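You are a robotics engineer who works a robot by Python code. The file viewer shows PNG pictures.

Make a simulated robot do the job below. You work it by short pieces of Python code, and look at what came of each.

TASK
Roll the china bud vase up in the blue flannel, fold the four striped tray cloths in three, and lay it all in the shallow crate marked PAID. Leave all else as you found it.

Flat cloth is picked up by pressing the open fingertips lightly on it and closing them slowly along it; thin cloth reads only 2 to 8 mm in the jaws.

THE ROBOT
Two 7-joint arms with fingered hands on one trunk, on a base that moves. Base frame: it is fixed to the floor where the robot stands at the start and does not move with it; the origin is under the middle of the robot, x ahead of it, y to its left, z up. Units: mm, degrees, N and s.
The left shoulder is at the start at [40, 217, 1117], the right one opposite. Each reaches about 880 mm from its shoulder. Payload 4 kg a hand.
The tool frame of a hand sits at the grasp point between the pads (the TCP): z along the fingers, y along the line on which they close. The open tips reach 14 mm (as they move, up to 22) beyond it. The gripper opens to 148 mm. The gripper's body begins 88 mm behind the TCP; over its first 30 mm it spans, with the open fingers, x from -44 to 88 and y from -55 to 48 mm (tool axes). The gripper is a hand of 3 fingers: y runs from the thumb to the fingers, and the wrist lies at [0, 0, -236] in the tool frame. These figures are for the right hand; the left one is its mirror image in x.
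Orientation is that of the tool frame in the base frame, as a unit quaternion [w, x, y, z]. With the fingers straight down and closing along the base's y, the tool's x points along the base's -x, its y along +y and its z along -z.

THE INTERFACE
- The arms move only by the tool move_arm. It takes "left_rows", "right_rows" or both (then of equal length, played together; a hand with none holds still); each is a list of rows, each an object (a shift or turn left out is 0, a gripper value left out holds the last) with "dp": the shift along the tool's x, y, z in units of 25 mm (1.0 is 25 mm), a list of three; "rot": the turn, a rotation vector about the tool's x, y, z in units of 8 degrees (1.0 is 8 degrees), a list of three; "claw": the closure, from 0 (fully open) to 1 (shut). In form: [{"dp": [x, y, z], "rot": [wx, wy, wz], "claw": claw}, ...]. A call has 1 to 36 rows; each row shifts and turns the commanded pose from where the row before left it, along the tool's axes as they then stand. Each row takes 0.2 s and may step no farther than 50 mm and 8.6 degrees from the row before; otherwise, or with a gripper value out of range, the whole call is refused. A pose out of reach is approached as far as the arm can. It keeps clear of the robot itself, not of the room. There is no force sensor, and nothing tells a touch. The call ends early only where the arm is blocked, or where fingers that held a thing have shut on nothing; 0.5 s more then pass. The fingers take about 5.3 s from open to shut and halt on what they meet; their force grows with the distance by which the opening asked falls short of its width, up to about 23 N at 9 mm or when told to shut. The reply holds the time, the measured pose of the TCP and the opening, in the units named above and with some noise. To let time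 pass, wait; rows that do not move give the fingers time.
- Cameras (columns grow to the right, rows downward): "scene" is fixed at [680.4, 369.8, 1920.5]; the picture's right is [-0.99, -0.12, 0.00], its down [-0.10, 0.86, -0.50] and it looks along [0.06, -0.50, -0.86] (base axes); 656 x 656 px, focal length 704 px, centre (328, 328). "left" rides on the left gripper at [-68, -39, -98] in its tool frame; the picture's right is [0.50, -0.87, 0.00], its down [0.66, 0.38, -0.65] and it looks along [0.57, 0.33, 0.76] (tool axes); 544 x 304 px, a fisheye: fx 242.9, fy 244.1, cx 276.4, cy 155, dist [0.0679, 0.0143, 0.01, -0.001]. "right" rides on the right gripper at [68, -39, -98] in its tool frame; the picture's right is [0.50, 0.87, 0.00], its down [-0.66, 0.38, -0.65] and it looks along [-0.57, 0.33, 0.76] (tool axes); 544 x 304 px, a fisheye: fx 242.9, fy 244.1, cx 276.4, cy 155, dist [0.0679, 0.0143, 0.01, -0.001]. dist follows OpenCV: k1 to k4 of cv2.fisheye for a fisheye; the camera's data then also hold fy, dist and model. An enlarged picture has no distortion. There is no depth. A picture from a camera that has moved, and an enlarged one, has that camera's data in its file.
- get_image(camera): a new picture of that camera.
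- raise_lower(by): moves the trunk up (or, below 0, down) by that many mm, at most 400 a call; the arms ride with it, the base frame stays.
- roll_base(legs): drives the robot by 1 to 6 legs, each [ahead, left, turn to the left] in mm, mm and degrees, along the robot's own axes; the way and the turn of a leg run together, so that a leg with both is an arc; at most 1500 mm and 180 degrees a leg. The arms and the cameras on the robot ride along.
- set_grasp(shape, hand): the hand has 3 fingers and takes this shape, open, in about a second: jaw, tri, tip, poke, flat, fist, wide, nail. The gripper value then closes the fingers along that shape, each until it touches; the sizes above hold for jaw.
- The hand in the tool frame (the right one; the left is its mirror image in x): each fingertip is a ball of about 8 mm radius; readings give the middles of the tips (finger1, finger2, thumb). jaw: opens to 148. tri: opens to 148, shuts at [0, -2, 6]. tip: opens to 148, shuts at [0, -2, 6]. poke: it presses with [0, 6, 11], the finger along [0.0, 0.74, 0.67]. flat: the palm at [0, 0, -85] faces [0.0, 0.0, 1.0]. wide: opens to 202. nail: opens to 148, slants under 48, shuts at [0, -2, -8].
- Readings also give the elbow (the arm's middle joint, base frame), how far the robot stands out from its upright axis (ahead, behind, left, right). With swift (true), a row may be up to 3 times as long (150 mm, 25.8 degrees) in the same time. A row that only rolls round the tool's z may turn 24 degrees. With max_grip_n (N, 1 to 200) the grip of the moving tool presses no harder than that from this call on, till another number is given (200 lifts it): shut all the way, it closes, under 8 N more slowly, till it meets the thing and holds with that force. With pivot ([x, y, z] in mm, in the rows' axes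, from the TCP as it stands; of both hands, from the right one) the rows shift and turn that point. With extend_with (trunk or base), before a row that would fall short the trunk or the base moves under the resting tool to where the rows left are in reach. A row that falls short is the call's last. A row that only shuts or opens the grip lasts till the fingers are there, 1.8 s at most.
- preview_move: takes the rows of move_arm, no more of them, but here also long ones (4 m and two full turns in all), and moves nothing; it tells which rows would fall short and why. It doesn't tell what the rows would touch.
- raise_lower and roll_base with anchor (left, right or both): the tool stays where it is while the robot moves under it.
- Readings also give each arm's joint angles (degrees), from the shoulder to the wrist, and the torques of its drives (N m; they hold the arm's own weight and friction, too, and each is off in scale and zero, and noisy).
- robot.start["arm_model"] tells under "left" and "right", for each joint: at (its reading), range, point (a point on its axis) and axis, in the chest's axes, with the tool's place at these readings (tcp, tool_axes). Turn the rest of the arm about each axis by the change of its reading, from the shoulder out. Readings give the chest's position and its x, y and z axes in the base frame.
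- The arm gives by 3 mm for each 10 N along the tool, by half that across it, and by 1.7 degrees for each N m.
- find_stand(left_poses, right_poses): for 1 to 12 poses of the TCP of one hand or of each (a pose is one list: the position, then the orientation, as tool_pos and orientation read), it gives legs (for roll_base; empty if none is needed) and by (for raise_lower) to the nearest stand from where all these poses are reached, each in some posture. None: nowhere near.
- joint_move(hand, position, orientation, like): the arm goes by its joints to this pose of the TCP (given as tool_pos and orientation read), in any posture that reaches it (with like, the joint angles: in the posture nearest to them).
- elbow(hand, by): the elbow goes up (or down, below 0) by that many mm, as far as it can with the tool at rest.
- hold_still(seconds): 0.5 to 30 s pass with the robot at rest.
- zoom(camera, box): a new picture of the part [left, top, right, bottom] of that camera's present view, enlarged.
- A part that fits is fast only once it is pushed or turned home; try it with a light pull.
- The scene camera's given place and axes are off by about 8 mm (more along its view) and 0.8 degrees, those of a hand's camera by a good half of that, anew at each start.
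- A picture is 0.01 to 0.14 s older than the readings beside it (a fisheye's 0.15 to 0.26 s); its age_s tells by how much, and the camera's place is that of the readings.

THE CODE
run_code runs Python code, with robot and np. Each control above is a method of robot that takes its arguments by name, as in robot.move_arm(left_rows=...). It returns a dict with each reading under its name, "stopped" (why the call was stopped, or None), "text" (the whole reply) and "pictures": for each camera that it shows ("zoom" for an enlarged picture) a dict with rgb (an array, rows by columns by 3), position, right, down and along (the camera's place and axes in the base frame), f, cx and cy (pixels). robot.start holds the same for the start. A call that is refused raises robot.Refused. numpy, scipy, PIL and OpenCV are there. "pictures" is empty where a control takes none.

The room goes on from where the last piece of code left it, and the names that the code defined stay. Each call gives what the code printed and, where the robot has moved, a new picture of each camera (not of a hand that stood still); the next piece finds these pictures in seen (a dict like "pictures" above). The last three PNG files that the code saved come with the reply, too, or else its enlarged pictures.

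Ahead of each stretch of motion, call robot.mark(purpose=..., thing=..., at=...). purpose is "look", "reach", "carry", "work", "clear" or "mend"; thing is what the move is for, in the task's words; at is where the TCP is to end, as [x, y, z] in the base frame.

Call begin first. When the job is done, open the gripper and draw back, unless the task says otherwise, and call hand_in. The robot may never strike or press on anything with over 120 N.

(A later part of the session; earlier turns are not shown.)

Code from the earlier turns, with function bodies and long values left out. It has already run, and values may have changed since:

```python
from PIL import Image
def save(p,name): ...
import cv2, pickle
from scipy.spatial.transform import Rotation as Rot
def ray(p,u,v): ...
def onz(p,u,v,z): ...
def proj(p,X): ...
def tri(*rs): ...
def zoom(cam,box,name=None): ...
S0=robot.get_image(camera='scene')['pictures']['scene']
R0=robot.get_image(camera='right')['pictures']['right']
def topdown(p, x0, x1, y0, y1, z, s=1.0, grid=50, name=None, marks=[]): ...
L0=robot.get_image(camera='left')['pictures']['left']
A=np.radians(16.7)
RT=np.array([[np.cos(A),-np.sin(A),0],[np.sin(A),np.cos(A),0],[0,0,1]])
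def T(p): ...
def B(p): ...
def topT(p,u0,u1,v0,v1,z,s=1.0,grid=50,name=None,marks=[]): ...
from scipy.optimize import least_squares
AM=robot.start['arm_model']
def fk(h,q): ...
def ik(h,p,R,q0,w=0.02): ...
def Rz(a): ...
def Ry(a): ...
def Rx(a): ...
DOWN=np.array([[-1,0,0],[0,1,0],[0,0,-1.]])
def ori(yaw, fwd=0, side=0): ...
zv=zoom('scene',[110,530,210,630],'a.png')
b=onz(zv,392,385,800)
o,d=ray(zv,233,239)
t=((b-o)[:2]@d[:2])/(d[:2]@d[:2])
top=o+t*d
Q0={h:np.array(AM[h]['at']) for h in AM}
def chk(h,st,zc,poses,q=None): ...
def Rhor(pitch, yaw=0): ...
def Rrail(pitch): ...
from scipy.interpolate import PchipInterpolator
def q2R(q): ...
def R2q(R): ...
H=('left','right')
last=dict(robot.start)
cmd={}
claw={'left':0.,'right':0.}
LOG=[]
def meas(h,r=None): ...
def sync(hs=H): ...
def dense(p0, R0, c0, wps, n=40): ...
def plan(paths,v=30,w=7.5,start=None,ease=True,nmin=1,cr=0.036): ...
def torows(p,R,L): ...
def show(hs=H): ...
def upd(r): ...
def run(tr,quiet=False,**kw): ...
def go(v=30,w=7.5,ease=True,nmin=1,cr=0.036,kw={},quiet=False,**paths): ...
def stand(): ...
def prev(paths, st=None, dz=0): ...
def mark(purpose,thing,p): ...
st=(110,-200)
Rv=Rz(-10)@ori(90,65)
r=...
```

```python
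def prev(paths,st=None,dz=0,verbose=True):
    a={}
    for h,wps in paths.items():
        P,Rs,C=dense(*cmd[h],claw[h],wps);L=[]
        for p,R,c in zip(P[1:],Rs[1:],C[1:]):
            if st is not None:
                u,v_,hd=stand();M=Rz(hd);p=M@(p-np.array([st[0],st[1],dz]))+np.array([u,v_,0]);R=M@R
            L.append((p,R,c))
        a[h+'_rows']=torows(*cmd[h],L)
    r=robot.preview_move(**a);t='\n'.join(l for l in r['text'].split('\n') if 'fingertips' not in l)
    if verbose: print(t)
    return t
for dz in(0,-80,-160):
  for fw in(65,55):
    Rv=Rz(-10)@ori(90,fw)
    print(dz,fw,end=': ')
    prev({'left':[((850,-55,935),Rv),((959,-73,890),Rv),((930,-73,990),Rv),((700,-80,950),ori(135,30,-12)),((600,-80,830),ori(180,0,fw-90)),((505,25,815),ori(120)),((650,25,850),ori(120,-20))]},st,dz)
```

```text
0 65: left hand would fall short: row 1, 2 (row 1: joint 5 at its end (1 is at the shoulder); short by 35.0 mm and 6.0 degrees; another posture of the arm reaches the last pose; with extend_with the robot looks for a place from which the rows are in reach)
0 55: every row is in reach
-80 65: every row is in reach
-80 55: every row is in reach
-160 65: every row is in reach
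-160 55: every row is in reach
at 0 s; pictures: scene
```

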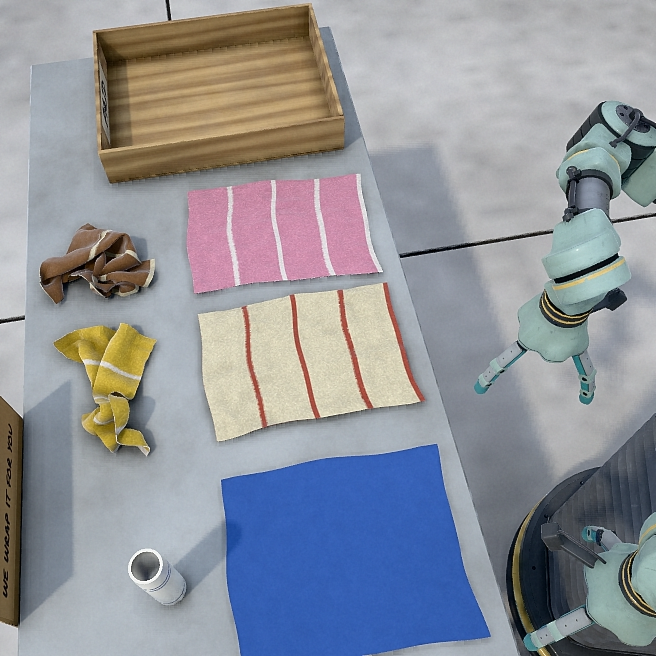

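```python
for st in[(110,-200),(110,-260),(60,-260)]:
 for dz in(0,-80,-160):
  for pt in(12,20):
    print(st,dz,pt,end=': ')
    Rv=Rz(-10)@ori(90,60)
    t=prev({'left':[((850,-55,935),Rv),((959,-73,890),Rv),((700,-80,950),ori(135,30,-12)),((600,-80,830),ori(180,0,-30)),((505,25,815),ori(120)),((650,25,850),ori(120,-20)),((640,-50,960),ori(170,40)),((620,-80,890),ori(180,90-pt)),((780,-80,875),ori(180,90-pt)),((960,-80,875),ori(180,90-pt))]},st,dz,False);print(t[:170])
st=(110,-200)
for dz in(0,-80):
    prev({'right':[((500,-260,1000),ori(150)),((505,-185,815),ori(240)),((650,-185,850),ori(240,-20))]},st,dz)
```

```text
(110, -200) 0 12: left hand would fall short: row 8, 9, 10 (row 8: joint 5 at its end (1 is at the shoulder); short by 61.0 mm and 31.0 degrees; another posture of the arm reaches the last
(110, -200) 0 20: left hand would fall short: row 8, 9, 10 (row 8: joint 5 at its end (1 is at the shoulder); short by 57.0 mm and 23.0 degrees; another posture of the arm reaches the last
(110, -200) -80 12: left hand would fall short: row 8, 9, 10 (row 8: joint 5 at its end (1 is at the shoulder); short by 46.0 mm and 23.0 degrees; another posture of the arm reaches the last
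(110, -200) -80 20: left hand would fall short: row 8, 9, 10 (row 8: joint 5 at its end (1 is at the shoulder); short by 38.0 mm and 15.0 degrees; another posture of the arm reaches the last
(110, -200) -160 12: left hand would fall short: row 8, 9, 10 (row 8: joint 5 at its end (1 is at the shoulder); short by 31.0 mm and 15.0 degrees; another posture of the arm reaches the last
(110, -200) -160 20: left hand would fall short: row 8, 9, 10 (row 8: joint 5 at its end (1 is at the shoulder); short by 19.0 mm and 7.0 degrees; another posture of the arm reaches the last 
(110, -260) 0 12: left hand would fall short: row 8, 9, 10 (row 8: joint 5 at its end (1 is at the shoulder); short by 67.0 mm and 33.0 degrees; another posture of the arm reaches the last
(110, -260) 0 20: left hand would fall short: row 8, 9, 10 (row 8: joint 5 at its end (1 is at the shoulder); short by 64.0 mm and 26.0 degrees; another posture of the arm reaches the last
(110, -260) -80 12: left hand would fall short: row 8, 9, 10 (row 8: joint 5 at its end (1 is at the shoulder); short by 51.0 mm and 26.0 degrees; another posture of the arm reaches the last
(110, -260) -80 20: left hand would fall short: row 8, 9, 10 (row 8: joint 5 at its end (1 is at the shoulder); short by 46.0 mm and 18.0 degrees; another posture of the arm reaches the last
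(110, -260) -160 12: left hand would fall short: row 8, 9, 10 (row 8: joint 5 at its end (1 is at the shoulder); short by 35.0 mm and 18.0 degrees; another posture of the arm reaches the last
(110, -260) -160 20: left hand would fall short: row 8, 9, 10 (row 8: joint 5 at its end (1 is at the shoulder); short by 26.0 mm and 10.0 degrees; another posture of the arm reaches the last
(60, -260) 0 12: left hand would fall short: row 2, 8, 9, 10 (row 2: the arm is stretched; short by 24.0 mm and 0.0 degrees; the last pose is in reach with the trunk moved by -100.0 mm; w
(60, -260) 0 20: left hand would fall short: row 2, 8, 9, 10 (row 2: the arm is stretched; short by 24.0 mm and 0.0 degrees; the last pose is in reach with the trunk moved by -100.0 mm; w
(60, -260) -80 12: left hand would fall short: row 2, 8, 9, 10 (row 2: the arm is stretched; short by 15.0 mm and 0.0 degrees; another posture of the arm reaches the last pose; with extend_
(60, -260) -80 20: left hand would fall short: row 2, 8, 9, 10 (row 2: the arm is stretched; short by 15.0 mm and 0.0 degrees; another posture of the arm reaches the last pose; with extend_
(60, -260) -160 12: left hand would fall short: row 2, 8, 9, 10 (row 2: the arm is stretched; short by 17.0 mm and 0.0 degrees; another posture of the arm reaches the last pose; with extend_
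(60, -260) -160 20: left hand would fall short: row 2, 8, 9, 10 (row 2: the arm is stretched; short by 17.0 mm and 0.0 degrees; another posture of the arm reaches the last pose; with extend_
every row is in reach
every row is in reach
at 0 s; pictures: scene
```

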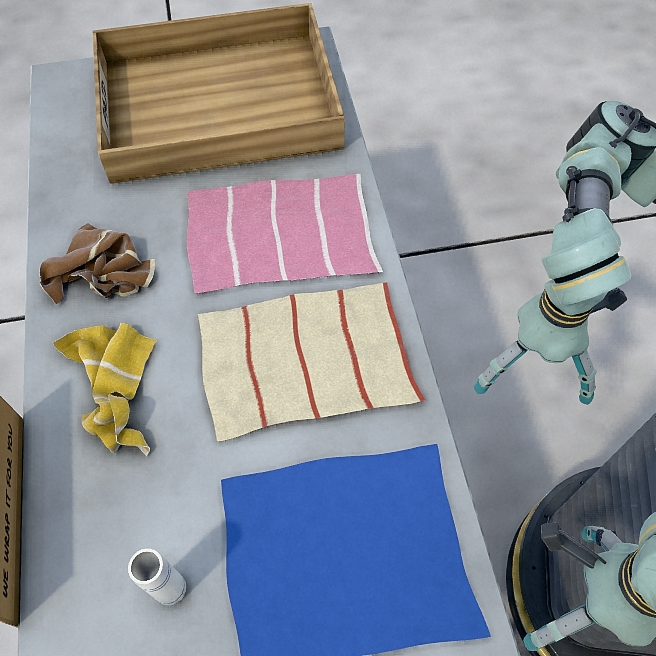

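```python
def rv(a,deg): return Rot.from_rotvec(np.array(a)/np.linalg.norm(a)*np.radians(deg)).as_matrix()
def sub1(a,u,v):
    u=u-a*(a@u);v=v-a*(a@v);return np.degrees(np.arctan2(a@np.cross(u,v),u@v))
def three(a1,a2,a3,M):
    # M = R1 R2 R3
    v=M@a3;c=a1@a2
    al=(c*(a2@a3)-a1@v)/(c*c-1);be=(c*(a1@v)-a2@a3)/(c*c-1);n=np.cross(a1,a2)
    g=(1-al*al-be*be-2*al*be*c)/(n@n)
    if g<0: return []
    out=[]
    for s in(1,-1):
        z=al*a1+be*a2+s*np.sqrt(g)*n
        t2=sub1(a2,a3,z);t1=sub1(a1,z,v)
        N=(rv(a1,t1)@rv(a2,t2)).T@M;e=np.cross(a3,a2)
        out.append((t1,t2,sub1(a3,e,N@e)))
    return out
def postures(h,p,R,step=10):
    m=AM[h];ax=[np.array(a)/np.linalg.norm(a) for a in m['axis']];at=np.array(m['at']);rg=np.array(m['range'])
    S=np.array(m['point'][1]);E=np.array(m['point'][3]);R0_=np.array(m['tool_axes']).T;W=np.array(m['tcp'])-236*R0_[:,2]
    Wt=p-236*R[:,2];d=np.linalg.norm(Wt-S)
    qs=np.linspace(2,144,143);ds=np.array([np.linalg.norm(E+rv(ax[3],q-at[3])@(W-E)-S) for q in qs]) if h not in _ds else _ds[h];_ds[h]=ds
    if d>ds.max() or d<ds.min(): return []
    q4=np.interp(-d,-ds,qs);R4=rv(ax[3],q4-at[3]);w=E+R4@(W-E)-S;n=(Wt-S)/d
    M0=Rot.align_vectors([n],[w/np.linalg.norm(w)])[0].as_matrix();res=[]
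    for sw in range(-180,180,step):
        M=rv(n,sw)@M0
        for t in three(ax[0],ax[1],ax[2],M):
            q13=(at[:3]+t+180)%360-180
            if np.any(q13<rg[:3,0]) or np.any(q13>rg[:3,1]): continue
            for u in three(ax[4],ax[5],ax[6],(M@R4).T@R@R0_.T):
                q=np.r_[q13,q4,(at[4:]+u+180)%360-180]
                res.append((q,S+M@(E-S),np.min(np.minimum(q-rg[:,0],rg[:,1]-q)[[0,1,2,4,5,6]])))
    return res
_ds={}
def scan(h,st,zc,p,R,step=15):
    c=np.array([st[0]+5,st[1],zc])
    for q,e,mg in postures(h,np.array(p)-c,R,step):
        if q[2]<30 and q[5]>0: print('  ',q.round(),'elb',(e+c).round(),'margin %.0f'%mg)
for zc in(1030,900):
  for p in[(620,-80,890),(900,-80,875)]:
    print(zc,p);scan('left',(110,-200),zc,p,ori(180,75))
```

```text
1030 (620, -80, 890)
   [ 14. -17. -13. 143. 129. 101. -37.] elb [265. -98. 703.] margin 6
   [ 18.  -6. -22. 143. 124. 108. -27.] elb [290. -31. 696.] margin 17
   [ 23.   5. -30. 143. 121. 116. -16.] elb [320.  35. 707.] margin 28
   [ 30.  15. -41. 143. 119. 124.  -7.] elb [352.  93. 735.] margin 38
   [ 40.  24. -53. 143. 117. 131.   4.] elb [385. 140. 779.] margin 33
   [ 51.  30. -67. 143. 117. 137.  15.] elb [417. 173. 835.] margin 27
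   [ 65.  33. -83. 143. 119. 141.  27.] elb [445. 190. 900.] margin 23
   [ 79.  33. -99. 143. 124. 143.  42.] elb [467. 189. 969.] margin 21
   [  93.   29. -115.  143.  130.  141.   59.] elb [ 483.  170. 1037.] margin 23
   [ 104.   23. -129.  143.  138.  137.   77.] elb [ 490.  135. 1100.] margin 18
   [ 113.   14. -141.  143.  147.  131.   97.] elb [ 488.   87. 1154.] margin 6
1030 (900, -80, 875)
   [ 46. -20.  12.  78. 150.  55. -24.] elb [ 421. -102.  815.] margin 3
   [ 45. -12.  -1.  78. 150.  58. -11.] elb [427. -58. 803.] margin 11
   [ 47.  -4. -13.  78. 152.  61.   1.] elb [435. -13. 803.] margin 12
   [ 49.   4. -26.  78. 154.  63.  14.] elb [445.  30. 815.] margin 10
   [ 54.  11. -39.  78. 156.  65.  26.] elb [457.  68. 837.] margin 8
   [ 60.  17. -53.  78. 159.  66.  38.] elb [468.  99. 869.] margin 5
   [ 67.  21. -68.  78. 163.  66.  51.] elb [479. 120. 908.] margin 1
   [ 76.  23. -84.  78. 167.  65.  64.] elb [489. 131. 952.] margin -3
   [  85.   23. -100.   78.  170.   64.   77.] elb [497. 129. 997.] margin -6
   [  93.   20. -116.   78.  174.   62.   91.] elb [ 502.  116. 1040.] margin -10
   [ 101.   16. -130.   78.  177.   59.  105.] elb [ 505.   92. 1080.] margin -13
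   [ 106.   10. -144.   78.  180.   56.  120.] elb [ 505.   60. 1112.] margin -16
900 (620, -80, 890)
900 (900, -80, 875)
   [ 59. -20.  11.  81. 142.  74. -28.] elb [ 463. -102.  752.] margin 3
   [ 59. -11.  -2.  81. 146.  77. -18.] elb [472. -57. 742.] margin 12
   [ 60.  -3. -14.  81. 151.  79.  -7.] elb [481. -10. 745.] margin 13
   [ 63.   5. -27.  81. 156.  80.   5.] elb [488.  34. 760.] margin 8
   [ 67.  12. -40.  81. 162.  80.  17.] elb [493.  73. 786.] margin 2
   [ 74.  18. -54.  81. 168.  78.  29.] elb [497. 105. 821.] margin -4
   [ 82.  22. -69.  81. 175.  75.  42.] elb [498. 126. 863.] margin -11
   [  91.   24.  -85.   81. -179.   71.   55.] elb [496. 136. 909.] margin -15
   [ 100.   23. -101.   81. -173.   66.   68.] elb [493. 134. 956.] margin -9
   [ 108.   21. -117.   81. -168.   60.   82.] elb [ 487.  119. 1001.] margin -4
   [ 116.   16. -131.   81. -164.   53.   97.] elb [ 480.   94. 1040.] margin -0
   [ 122.   10. -145.   81. -162.   47.  113.] elb [ 472.   60. 1071.] margin 2
at 0 s; pictures: none, as the robot has not moved
```

```python
for st in[(110,-200),(130,-160)]:
 for dz in(0,-70):
  for fr in(50,58):
    print(st,dz,fr,end=': ')
    Rv=Rz(-10)@ori(90,58)
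    t=prev({'left':[((850,-55,935),Rv),((959,-73,890),Rv),((700,-80,950),ori(135,30,-12)),((600,-80,830),ori(180,0,-32)),((505,25,815),ori(120)),((650,25,850),ori(120,-20)),((640,-50,960),ori(170,40)),((600,-80,880),ori(180,fr)),((780,-80,850),ori(180,fr)),((960,-80,850),ori(180,fr))]},st,dz,False);print(t[:170])
```

```text
(110, -200) 0 50: left hand would fall short: row 8, 9, 10 (row 8: joint 3, 5 at its end (1 is at the shoulder); short by 37.0 mm and 6.0 degrees; the last pose is in reach with the trunk 
(110, -200) 0 58: left hand would fall short: row 8, 9, 10 (row 8: joint 5 at its end (1 is at the shoulder); short by 59.0 mm and 13.0 degrees; another posture of the arm reaches the last
(110, -200) -70 50: every row is in reach
(110, -200) -70 58: left hand would fall short: row 8, 9 (row 8: joint 5 at its end (1 is at the shoulder); short by 32.0 mm and 7.0 degrees; another posture of the arm reaches the last pose
(130, -160) 0 50: left hand would fall short: row 8, 9 (row 8: joint 3, 5 at its end (1 is at the shoulder); short by 31.0 mm and 5.0 degrees; another posture of the arm reaches the last p
(130, -160) 0 58: left hand would fall short: row 8, 9, 10 (row 8: joint 3, 5 at its end (1 is at the shoulder); short by 50.0 mm and 11.0 degrees; another posture of the arm reaches the l
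(130, -160) -70 50: every row is in reach
(130, -160) -70 58: left hand would fall short: row 8, 9 (row 8: joint 3, 5 at its end (1 is at the shoulder); short by 20.0 mm and 5.0 degrees; another posture of the arm reaches the last p
at 0 s; pictures: scene
```

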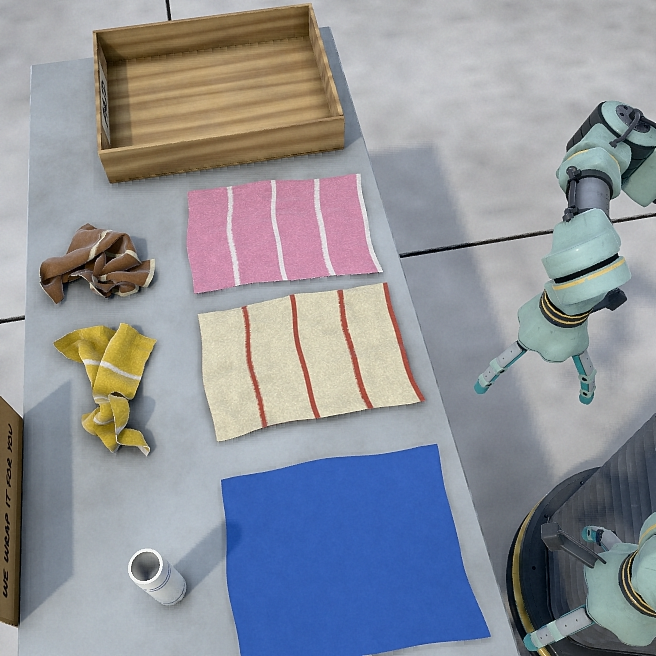

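```python
def drive(u,v,hd=0,**kw):
    u0,v0,h0=stand();d=Rz(-h0)@np.array([u-u0,v-v0,0]);th=np.radians(hd-h0)
    if abs(th)>1e-3:
        V=np.array([[np.sin(th),np.cos(th)-1],[1-np.cos(th),np.sin(th)]])/th;d=np.linalg.solve(V,d[:2])
    r=robot.roll_base(legs=[[float(d[0]),float(d[1]),float(np.degrees(th))]],**kw);upd(r);sync();print('stand',np.round(stand(),1),last['stands out']);return r
mark('reach','china bud vase',(508,45,1006))
drive(115,-180)
r=robot.raise_lower(by=-80);upd(r);sync();show();print(r['text'])
```

```text
stand [ 113.9 -177.8    0.1] [520.0, 280.0, 530.0, 420.0]
left t 3.8 pos [ 508.8   47.9 1007.8] err [0. 0. 0.] 0.0deg w 148.0 q [117, 48, -84, 114, -111, 132, -68] elb [ 393.  289. 1161.] tips [[-71.0, 40.7, 6.1], [71.2, 40.6, 6.2], [-0.1, -82.2, 5.7]]
right t 3.8 pos [ 558.  -275.7  967. ] err [0. 0. 0.] 0.0deg w 148.0 q [106, 28, -81, 104, -117, 128, 124] elb [ 479. -536. 1136.] tips [[71.5, 41.6, 6.7], [-71.1, 41.3, 5.9], [0.3, -81.9, 6.1]]
time: 3.8
left_tool_pos: [473.6, 192.1, 1007.8]
left_orientation: [-0.001, -0.148, 0.989, -0.001]
left_grip_width: 148.0
left_shape: jaw
left_fingertips: [[-71.0, 40.7, 6.1], [71.2, 40.6, 6.2], [-0.1, -82.2, 5.7]]
left_joint angles: [116.8, 47.7, -84.3, 114.2, -111.1, 132.5, -67.5]
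left_joint torques: [13.14, -3.21, 5.4, -2.23, -0.1, -0.17, 0.12]
left_elbow: [293.0, 390.0, 1161.0]
right_tool_pos: [613.7, -103.7, 967.0]
right_orientation: [-0.001, -0.145, 0.989, 0.0]
right_grip_width: 148.0
right_shape: jaw
right_fingertips: [[71.5, 41.6, 6.7], [-71.1, 41.3, 5.9], [0.3, -81.9, 6.1]]
right_joint angles: [106.2, 27.6, -80.6, 104.4, -117.4, 128.2, 124.3]
right_joint torques: [15.63, -0.82, 6.87, -0.53, 0.11, 0.15, 0.27]
right_elbow: [613.0, -376.0, 1136.0]
trunk travel left (down, up): [-207.0, 298.0]
robot x, y, heading: [160.2, -137.6, 16.9]
stands out: [520.0, 280.0, 530.0, 420.0]
chest position: [166.1, -135.5, 1036.4]
chest axes: [[0.9571, 0.2899, -0.0042], [-0.2899, 0.9571, -0.0006], [0.0038, 0.0018, 1.0]]
at 4 s; pictures: scene, right, left
```

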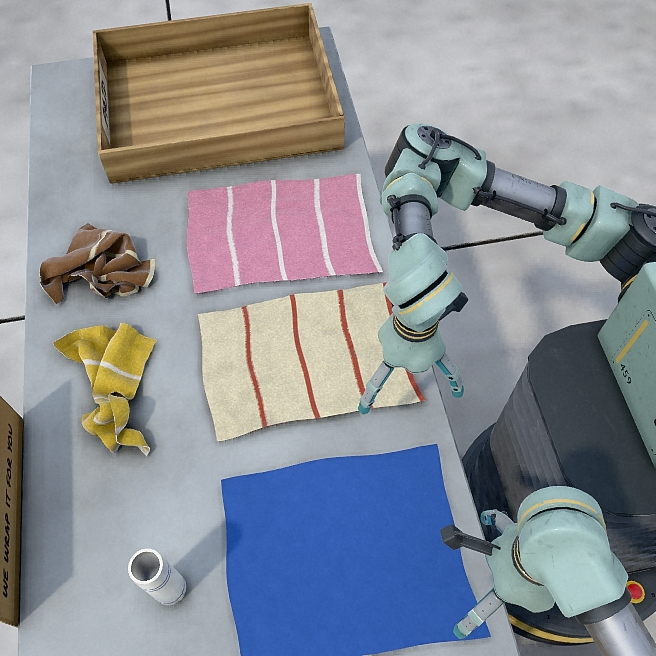

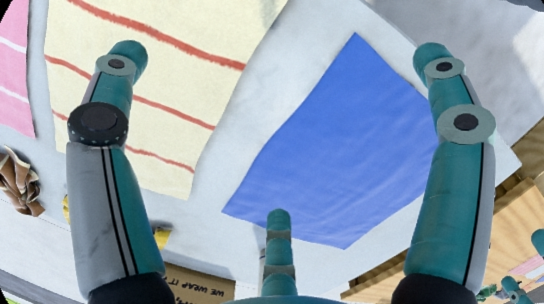

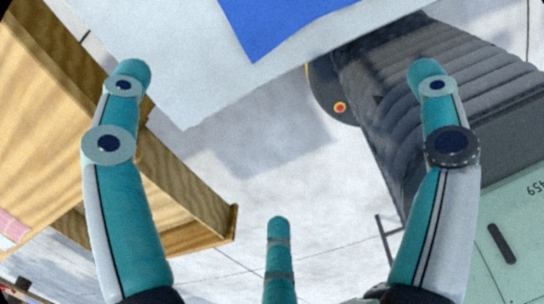

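```python
def pics(*cams): return [robot.get_image(camera=c)['pictures'][c] for c in cams]
S1,R1,L1=pics('scene','right','left')
Rv=Rz(-10)@ori(90,58)
VASE=np.array([957,-70,888.])
pre=VASE+15*Rv[:,1]-np.array([120,-21,-50])
print(pre)
mark('reach','china bud vase',pre)
go(left=[(pre,Rv,0.12)],v=36)
S2,L2=pics('scene','left')
```

```text
[839.6 -34.2 938. ]
left t 6.7 pos [839.3 -34.8 937. ] err [-0.3 -0.5 -1. ] 0.1deg w 129.2 q [88, 35, -81, 95, -159, 72, -51] elb [ 472.  223. 1030.] tips [[-63.2, 36.3, 6.4], [63.0, 36.2, 6.0], [0.1, -72.8, 4.3]]
at 7 s; pictures: scene, left
```

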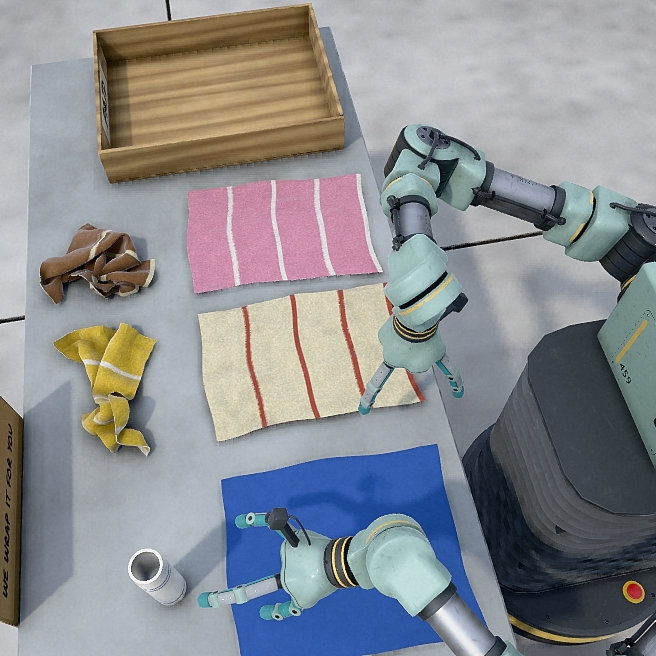

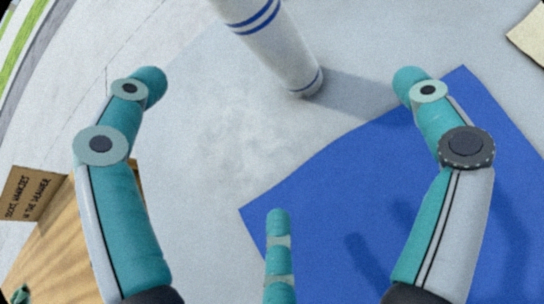

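```python
PIC={'S0':S0,'S1':S1,'S2':S2,'R0':R0,'R1':R1,'L0':L0,'L1':L1,'L2':L2}
def montage(items,name,r=12,k=8,cols=6):
    tiles=[]
    for lab,pn,(u,v) in items:
        im=np.array(PIC[pn]['rgb']).astype('uint8');n=2*r*k
        M=np.array([[1/k,0,u-r],[0,1/k,v-r]],float)
        t=cv2.warpAffine(im,M,(n,n),flags=cv2.INTER_CUBIC|cv2.WARP_INVERSE_MAP)
        cv2.drawMarker(t,(n//2,n//2),(255,0,0),cv2.MARKER_CROSS,10,1)
        cv2.putText(t,f'{lab} {pn}',(2,12),0,.42,(255,0,255),1,cv2.LINE_AA);t[-1]=0;t[:,-1]=0;tiles.append(t)
    while len(tiles)%cols: tiles.append(np.zeros_like(tiles[0]))
    Image.fromarray(np.vstack([np.hstack(tiles[i:i+cols]) for i in range(0,len(tiles),cols)])).save(name)
OBS=[('fNR','S0',(437.5,444)),('fNL','S0',(490.5,637)),('fFR','S0',(221,479.5)),('cNL','S0',(425,400.5)),('cFL','S0',(217.5,441.5)),('pFR','S0',(187,191)),
('fNR','R0',(266.5,98.5)),('fNL','R0',(421.5,136)),('fFR','R0',(236,223.5)),('fFL','R0',(345,237)),('cNL','R0',(216,90.5)),('cFL','R0',(209.5,220)),
('fNR','R1',(355,32)),('fFR','R1',(221.5,212)),('fFL','R1',(344.5,249)),('cFL','R1',(188.5,199)),('pFL','R1',(33,137)),('pFL','S0',(196,293.5)),
('fNL','L1',(253,64)),('tNL','L1',(183,131)),('tNL','L0',(209.5,81.5)),('fFR','L2',(463,64)),('fFL','L2',(238,209)),('cFL','L2',(505,35))]
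montage(OBS,'a.png')
def tipsW(r,h):
    R=q2R(r[h+'_orientation']);return [np.array(r[h+'_tool_pos'])+R@np.array(t) for t in r[h+'_fingertips']]
TO=[]
for pn,r in(('S0',robot.start),('S1',LOG[1]),('S2',LOG[2])):
    for h in H:
        if pn=='S2' and h=='right':continue
        for i,X in enumerate(tipsW(r,h)): TO.append((f'{h[0]}{i}',pn,proj(PIC[pn],X)[0],X))
montage([t[:3] for t in TO],'b.png',r=24,k=4)
HT=[]
for pn,r,h in(('R0',robot.start,'right'),('L0',robot.start,'left'),('L2',LOG[2],'left')):
    for i,X in enumerate(tipsW(r,h)): HT.append((f'{h[0]}{i}',pn,proj(PIC[pn],X)[0],X))
montage([t[:3] for t in HT],'c.png',r=32,k=4,cols=3)
for t in TO+HT: print(t)
```

```text
('l0', 'S0', array([536.8, 654.2]), array([ 464. ,  265.8, 1080.1]))
('l1', 'S0', array([670.5, 671. ]), array([ 321.8,  265.4, 1080.3]))
('l2', 'S0', array([595. , 547.2]), array([ 393.4,  142.8, 1080.9]))
('r0', 'S0', array([591.6, 407.9]), array([ 370.3,  -56.3, 1038.5]))
('r1', 'S0', array([486.1, 395.9]), array([ 512.9,  -57.2, 1039.1]))
('r2', 'S0', array([536.4, 324.5]), array([ 441. , -180.1, 1039. ]))
('l0', 'S1', array([464.5, 641.1]), array([ 529.6,  251.8, 1001.5]))
('l1', 'S1', array([577.4, 618.3]), array([ 393.6,  210.1, 1001.7]))
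('l2', 'S1', array([491.5, 528.7]), array([ 497.7,  113.5, 1002.2]))
('r0', 'S1', array([462.2, 400. ]), array([533.3, -84.4, 960.5]))
('r1', 'S1', array([368.2, 414.9]), array([669.9, -43.7, 961. ]))
('r2', 'S1', array([397.2, 335.9]), array([ 636.9, -182.2,  960.9]))
('l0', 'S2', array([205.7, 606.6]), array([848.4, 248.4, 987.2]))
('l1', 'S2', array([266.1, 619.2]), array([781.7, 240.7, 880.4]))
('l2', 'S2', array([243.9, 529.3]), array([825.8, 136. , 934.6]))
('r0', 'R0', array([423.1,  73.2]), array([ 370.3,  -56.3, 1038.5]))
('r1', 'R0', array([277.1, 224.5]), array([ 512.9,  -57.2, 1039.1]))
('r2', 'R0', array([131.9,  73.2]), array([ 441. , -180.1, 1039. ]))
('l0', 'L0', array([131.1,  73.8]), array([ 464. ,  265.8, 1080.1]))
('l1', 'L0', array([276.9, 224.8]), array([ 321.8,  265.4, 1080.3]))
('l2', 'L0', array([422.8,  74.2]), array([ 393.4,  142.8, 1080.9]))
('l0', 'L2', array([147.1,  81.7]), array([848.4, 248.4, 987.2]))
('l1', 'L2', array([276.7, 218.8]), array([781.7, 240.7, 880.4]))
('l2', 'L2', array([407.5,  83.9]), array([825.8, 136. , 934.6]))
at 7 s; pictures: a.png, b.png, c.png
```

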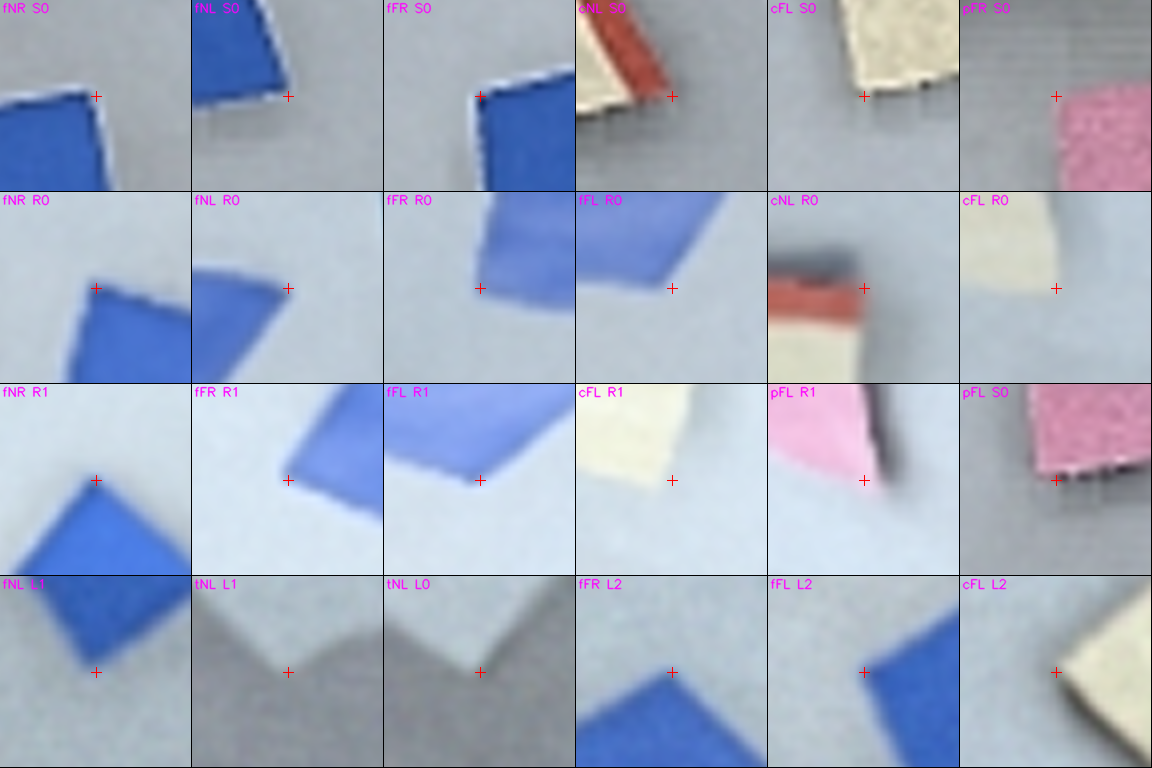

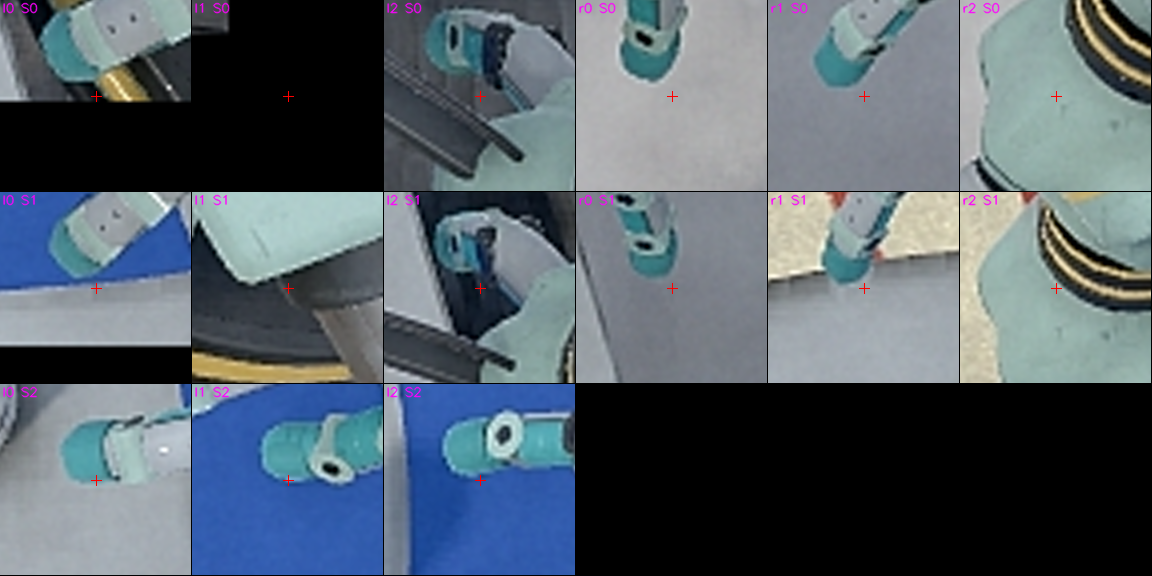

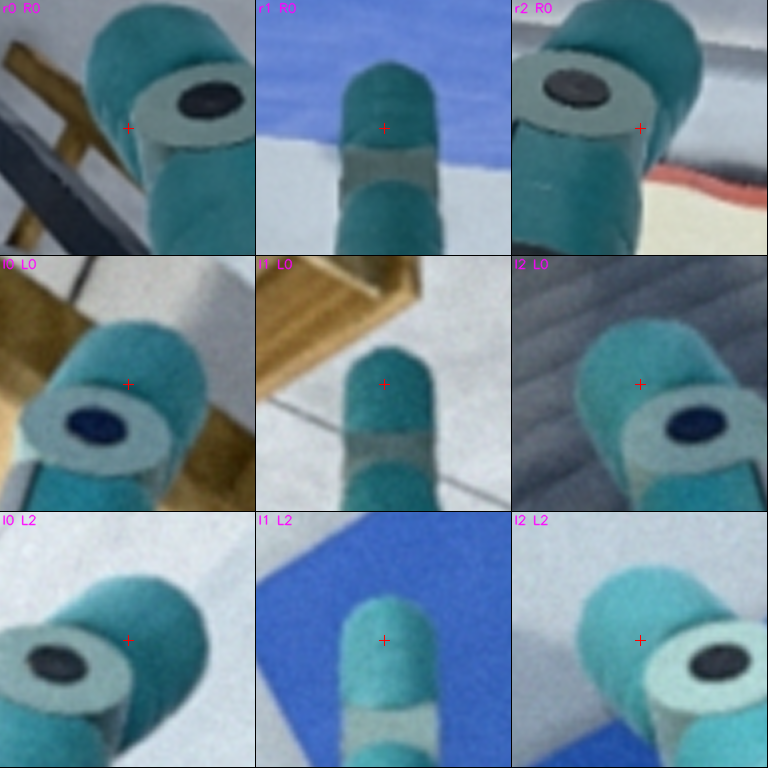

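```python
cor=[(-.5,-.5),(0,-.7),(-.3,0),(0,-.3),(0,-.2),None,(-.3,-.5),(.3,-.2),(-.5,.6),(-1,.2),(-.3,-1),(.2,.8),(0,-.2),(-.5,0),(0,.4),(-1.8,1.6),(3,2.5),(-2.3,-.5),(-.3,-.3),(-.3,.3),(-.5,.2),(-.5,.1),(-.2,0),(.2,.2)]
FE=[(a,b,np.array(c)+d) for (a,b,c),d in zip(OBS,cor) if d is not None]
tc={('l0','S0'):(-7.5,-9.7),('l2','S0'):(-7.5,-13),('r0','S0'):(-6,-9.7),('r1','S0'):(-6.7,-8),('l0','S1'):(-5,-9),('r0','S1'):(-4.7,-8.2),('r1','S1'):(-4.5,-7.2),('l0','S2'):(-2.5,-7),('l1','S2'):(-.5,-7.2),('l2','S2'):(-3,-8.2),
('r0','R0'):(5,-16),('r1','R0'):(1.5,-5.5),('r2','R0'):(.5,-17.5),('l0','L0'):(3.7,-.5),('l1','L0'):(1.2,1.5),('l2','L0'):(0,-1),('l0','L2'):(4,0),('l1','L2'):(1.5,.5),('l2','L2'):(.5,-2.5)}
KN=[(pn,uv+np.array(tc[(a,pn)]),X) for a,pn,uv,X in TO+HT if (a,pn) in tc]
CAL={c:np.zeros(6) for c in 'SRL'}
def fix(p,c,cal=None):
    x=(cal or CAL)[c];M=np.stack([p['right'],p['down'],p['along']],1).astype(float)
    u,_,vt=np.linalg.svd(M);M=u@vt
    q=dict(p);q['position']=np.array(p['position'])+M@x[:3];N=M@Rot.from_rotvec(np.radians(x[3:])).as_matrix()
    q['right'],q['down'],q['along']=N.T;return q
def bundle(zprior=(800,30)):
    names=sorted({f[0] for f in FE});X0=[]
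    for n in names:
        f=[f for f in FE if f[0]==n][0];X0+=list(onz(PIC[f[1]],*f[2],802))
    def res(x):
        cal={c:x[6*i:6*i+6] for i,c in enumerate('SRL')};zt=x[18];X=x[19:].reshape(-1,3);r=[]
        F={n:fix(p,n[0],cal) for n,p in PIC.items()}
        for n,pn,uv in FE: r+=list((proj(F[pn],X[names.index(n)])[0]-uv)/0.6)
        for pn,uv,P in KN: r+=list((proj(F[pn],P)[0]-uv)/(1.2 if pn[0]=='S' else 2.0))
        for i,n in enumerate(names):
            if n[0] in 'fcpt': r.append((X[i,2]-zt-(0 if n[0]=='t' else 2))/(1 if n[0] in 'ft' else 2.5))
        r+=list(cal['S']/[8,8,12,.8,.8,.8])+list(cal['R']/[5,5,5,.5,.5,.5])+list(cal['L']/[5,5,5,.5,.5,.5])+[(zt-zprior[0])/zprior[1]]
        return np.array(r)
    s=least_squares(res,np.r_[np.zeros(18),800,X0],loss='soft_l1',f_scale=2)
    for i,c in enumerate('SRL'): CAL[c]=s.x[6*i:6*i+6];print(c,np.round(CAL[c],2).tolist())
    C=np.linalg.inv(s.jac.T@s.jac)
    print('table z %.1f +- %.1f'%(s.x[18],np.sqrt(C[18,18])),'rms',np.sqrt(np.mean(s.fun**2)))
    PT={n:T(X) for n,X in zip(names,s.x[19:].reshape(-1,3))};print(PT);print(s.fun[:2*len(FE)+2*len(KN)])
    return PT
PT=bundle()
zv2=zoom('left',[190,0,350,130],'a.png')
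```

```text
S [11.64, -1.1, -4.35, -0.56, -0.19, 0.67]
R [-1.69, 6.79, 4.4, 0.12, 0.07, -0.1]
L [-1.02, 1.34, -1.7, 0.29, -0.11, 0.1]
table z 801.0 +- 1.4 rms 0.5761626339851067
{'cFL': array([ 863.8, -285.3,  803.9]), 'cNL': array([ 502.8, -293.6,  803.9]), 'fFL': array([865.7,  82.6, 802.9]), 'fFR': array([ 865. , -219. ,  802.5]), 'fNL': array([501.2,  88.6, 803.1]), 'fNR': array([ 501.7, -213.4,  803.1]), 'pFL': array([ 876.9, -588.4,  802.3]), 'tNL': array([468.1, 244.8, 801. ])}
[ 0.5  0.2 -0.  -0.1  0.2 -0.2 -0.2  0.  -0.5 -0.2  0.4  0.2  0.6 -0.4  0.5  1.4 -0.6  0.4  0.1 -0.2  0.7  0.5 -0.6 -0.1 -0.2 -0.3 -1.7 -0.5  0.6 -1.1 -0.2
  0.1  0.1  0.2 -0.1 -0.5  0.  -0.1  0.   0.1  0.   0.  -0.5  0.9  0.2 -0.3  0.9 -1.2  0.5  2.1 -0.4  0.2  0.5 -0.1  0.1 -1.  -0.5  0.2 -0.2  0.2 -0.  -0.1
 -1.4 -0.5 -0.   1.4  0.6  0.5  0.2 -0.5 -0.5  0.5  0.3  0.1  0.3 -1.2 -0.1  0.2  0.1 -0.2  0.2 -0.8 -0.2  0.9]
at 7 s; pictures: a.png
```

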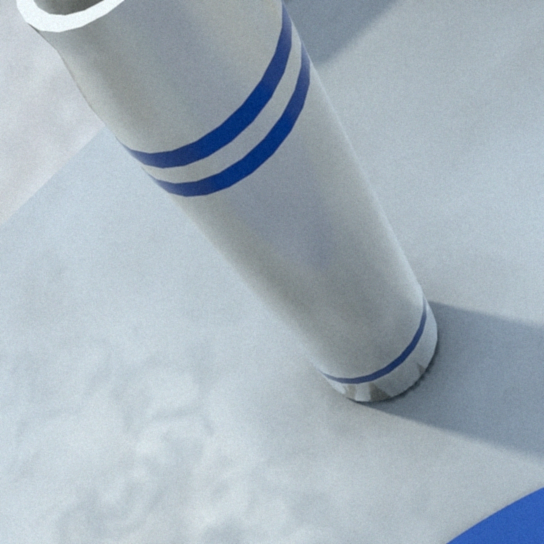

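```python
ZT=801.
zvf=fix(zv,'S');b=onz(zvf,392,385,ZT);o,d=ray(zvf,233,239)
t=((b-o)[:2]@d[:2])/(d[:2]@d[:2]);top=o+t*d;print(T(b),T(top))
def overlay(p,curves,name=None):
    im=np.array(p['rgb']).astype('uint8').copy()
    for c in curves:
        uv=proj(p,np.array([B(x) for x in c]))
        for q in uv: cv2.circle(im,(int(round(q[0])),int(round(q[1]))),1,(255,0,0),-1)
    if name: Image.fromarray(im).save(name)
    return im
an=np.linspace(0,2*np.pi,30);vb=T(b)
circ=[np.stack([vb[0]+r*np.cos(an),vb[1]+r*np.sin(an),0*an+z],1) for r,z in[(25,ZT),(25,ZT+60),(25,ZT+120),(23,top[2])]]
overlay(zvf,circ,'a.png');overlay(fix(zv2,'L'),circ,'b.png');
```

```text
[959.7 -64.  801. ] [958.4 -65.2 963.5]
at 7 s; pictures: a.png, b.png
```

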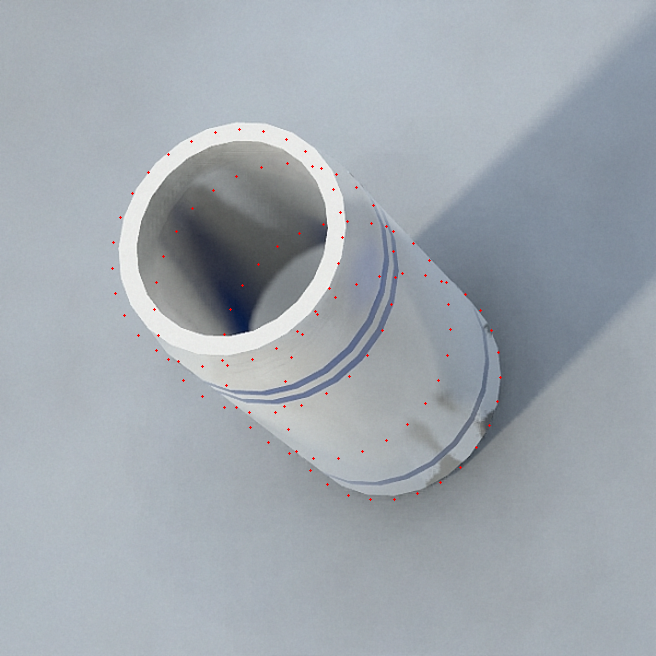

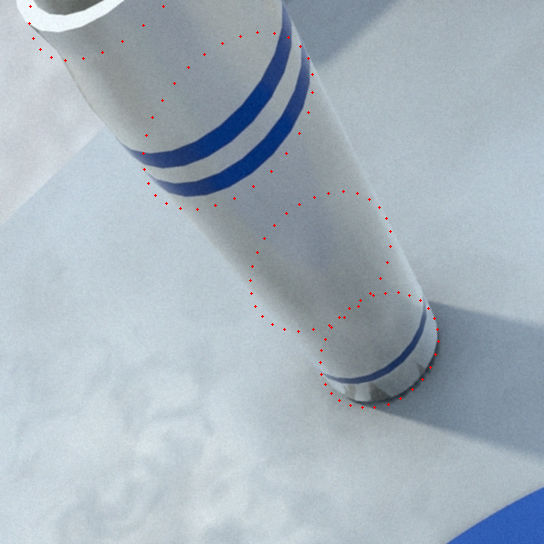

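```python
VASE=np.array([961,-65,886.])
def vgrasp(yw,fw):
    R=Rz(yw)@ori(90,fw);return VASE+11*R[:,1]-4*R[:,2],R
for yw in(-15,-25,-35):
  for fw in(70,76,82):
    g,R=vgrasp(yw,fw);hz=Rz(yw)@np.array([1,0,0.])
    t=prev({'left':[(g-55*hz+[0,0,12],R),(g,R),(g+[-15,0,60],R),((720,-60,930),ori(135,35,-5)),((600,-65,830),ori(180,0,fw-90))]},verbose=False);print(yw,fw,t[:200])
```

```text
-15 70 left hand would fall short: row 1 (row 1: joint 5 at its end (1 is at the shoulder); short by 7.0 mm and 1.0 degrees; another posture of the arm reaches the last pose; with extend_with the robot looks
-15 76 left hand would fall short: row 1, 2, 3, 4 (row 1: joint 5 at its end (1 is at the shoulder); short by 41.0 mm and 10.0 degrees; another posture of the arm reaches the last pose; with extend_with the 
-15 82 left hand would fall short: row 1, 2, 3, 4 (row 1: joint 5 at its end (1 is at the shoulder); short by 52.0 mm and 16.0 degrees; another posture of the arm reaches the last pose; with extend_with the 
-25 70 every row is in reach
-25 76 every row is in reach
-25 82 left hand would fall short: row 4 (row 4: joint 5 at its end (1 is at the shoulder); short by 183.0 mm and 63.0 degrees; another posture of the arm reaches the last pose; with extend_with the robot lo
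-35 70 every row is in reach
-35 76 every row is in reach
-35 82 every row is in reach
at 7 s; pictures: scene
```

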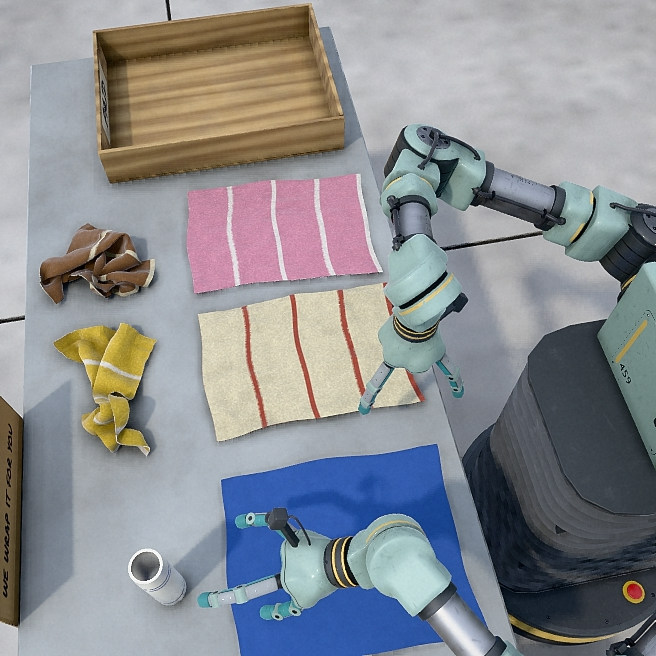

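```python
g,Rg=vgrasp(-33,78);hz=Rz(-33)@np.array([1,0,0.])
mark('reach','china bud vase',g)
go(left=[(g-60*hz+[0,0,14]+3*Rg[:,1],Rg,0.12),(g+1*Rg[:,1],Rg,0.15)],v=[25,15])
zoom('scene',[110,510,256,656],'a.png');
```

```text
left t 10.7 pos [962.8 -54.  887.3] err [-1.5 -1.2  0.5] 0.3deg w 126.0 q [92, 19, -127, 45, -108, -20, -38] elb [ 509.  134. 1034.] tips [[-61.0, 35.7, 6.5], [62.6, 35.8, 5.5], [-0.3, -70.6, 5.9]]
at 11 s; pictures: scene, left, a.png
```

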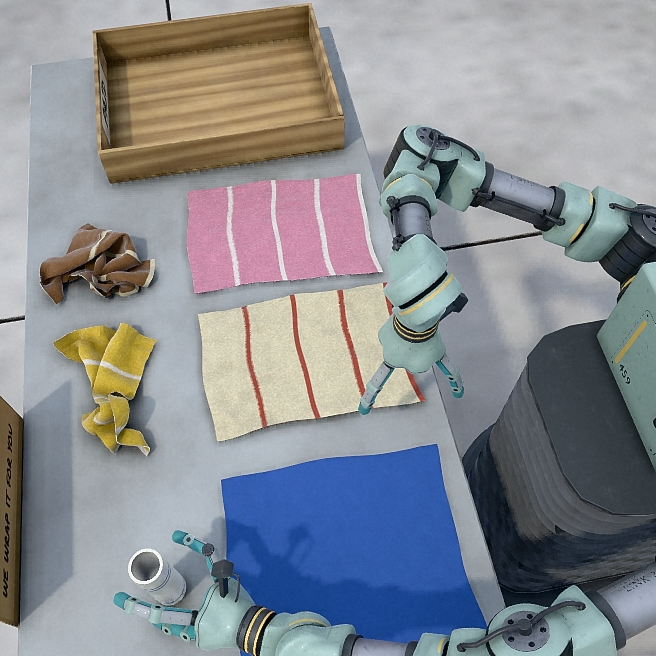

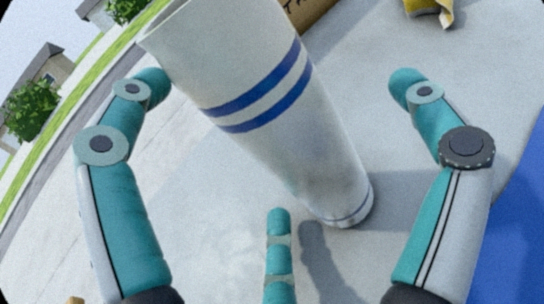

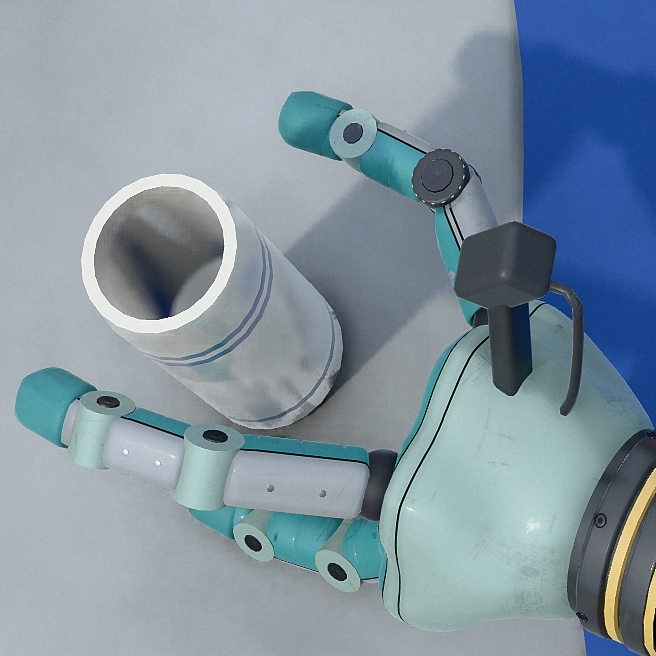

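```python
def grip(c,hs,n=1,**kw):
    tr={h:[(*cmd[h],claw[h]+(c-claw[h])*(i+1)/n) for i in range(n)] for h in hs}
    return run(tr,**kw)
mark('reach','china bud vase',cmd['left'][0])
run({'left':[(*cmd['left'],1.0)]*2},max_grip_n=12)
zoom('scene',[110,510,256,656],'a.png');
```

```text
left t 14.5 pos [962.7 -54.1 888. ] err [-1.5 -1.3  1.2] 0.3deg w 58.4 q [93, 19, -127, 45, -108, -20, -37] elb [ 509.  134. 1034.] tips [[-23.8, 16.1, 4.6], [25.7, 18.4, 3.9], [0.1, -41.3, 5.6]]
at 14 s; pictures: scene, left, a.png
```

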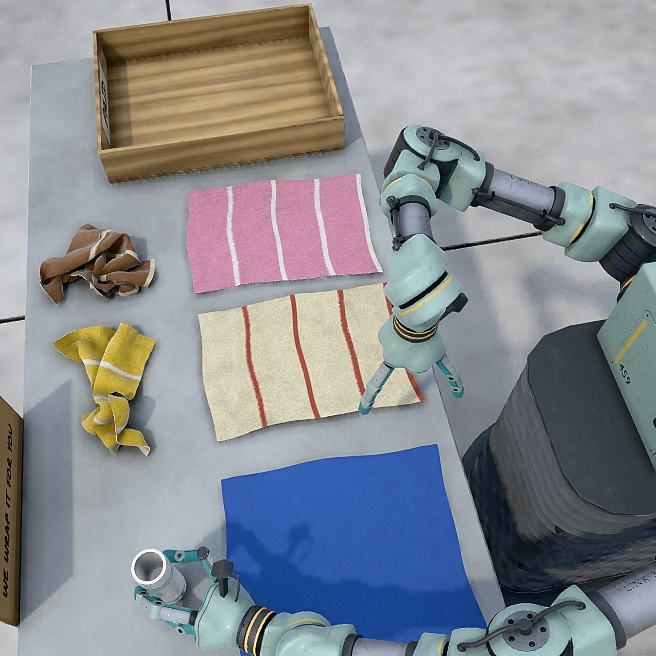

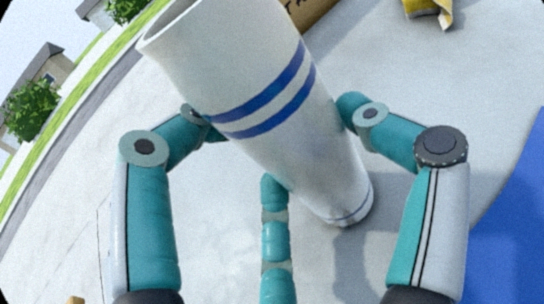

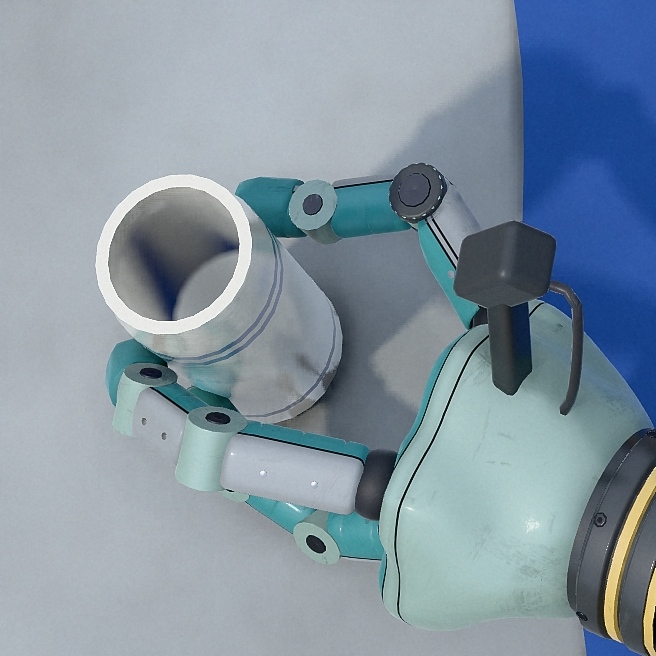

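```python
p,R=meas('left');ax_w=np.array([-4,1.,168]);ax_w/=np.linalg.norm(ax_w)
vc_t=R.T@(np.array([959,-65,886.])-p);ax_t=R.T@ax_w;print(vc_t,ax_t*100)
R0_=ori(180,0,-12);a=R0_@ax_t
Rl=Rot.align_vectors([[0,1,0]],[a])[0].as_matrix()@R0_
LAY=np.array([631,-65,829.])-Rl@vc_t;print(LAY,Rl@ax_t)
path=[(g+[-12,4,50],Rg),((800,-50,950),Rz(-20)@ori(105,45)),((680,-62,915),ori(165,8,-10)),(LAY+[0,0,22],Rl)]
prev({'left':path+[(LAY,Rl),((560,0,900),ori(150)),((505,35,815),ori(120)),((670,35,850),ori(120,-20)),((640,-50,960),ori(170,40)),((600,-65,880),ori(180,60)),((780,-65,850),ori(180,60)),((960,-65,850),ori(180,60))]});
```

```text
[  1.4 -11.1   3.1] [-97.4  -1.1 -22.7]
[619.8 -63.  831.7] [ 0.  1. -0.]
left hand would fall short: row 10, 11, 12 (row 10: joint 5 at its end (1 is at the shoulder); short by 29.0 mm and 7.0 degrees; another posture of the arm reaches the last pose; with extend_with the robot looks for a place from which the rows are in reach)
at 14 s; pictures: scene
```

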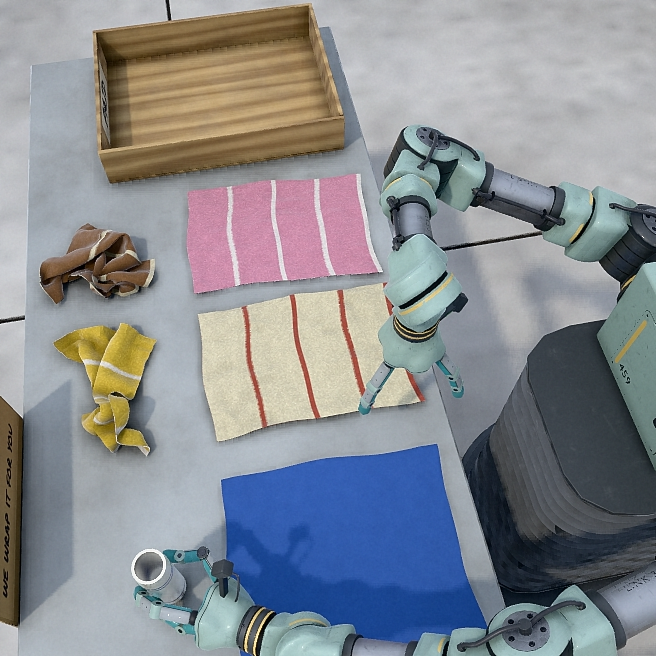

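```python
mark('carry','china bud vase',LAY)
go(left=path,v=[15,30,30,20],w=6.5)
PIC['S3'],PIC['L3'],PIC['R3']=pics('scene','left','right')
def cyl(c,a,rs=((-85,24),(-30,25.5),(30,25.5),(84,22.5))):
    a=np.array(a,float);e1=np.cross(a,[0,0,1]);e1/=np.linalg.norm(e1);e2=np.cross(a,e1)
    return [c+s*a+r*(np.outer(np.cos(an),e1)+np.outer(np.sin(an),e2)) for s,r in rs]
p,R=meas('left');cv=cyl(p+R@vc_t,R@ax_t)
overlay(fix(zoom('scene',[260,440,460,640]),'S'),cv,'a.png');overlay(fix(zoom('right',[280,60,480,260]),'R'),cv,'b.png');overlay(fix(zoom('left',[120,0,420,300]),'L'),cv,'c.png');
```

```text
left t 21.7 pos [618.1 -63.6 853.9] err [-1.7 -0.6  0.2] 0.1deg w 58.8 q [106, 35, -105, 100, -96, 84, 38] elb [ 461.  223. 1118.] tips [[-24.6, 13.8, 6.0], [26.5, 15.8, 4.8], [0.5, -43.4, 6.1]]
at 22 s; pictures: scene, left, a.png, b.png, c.png
```

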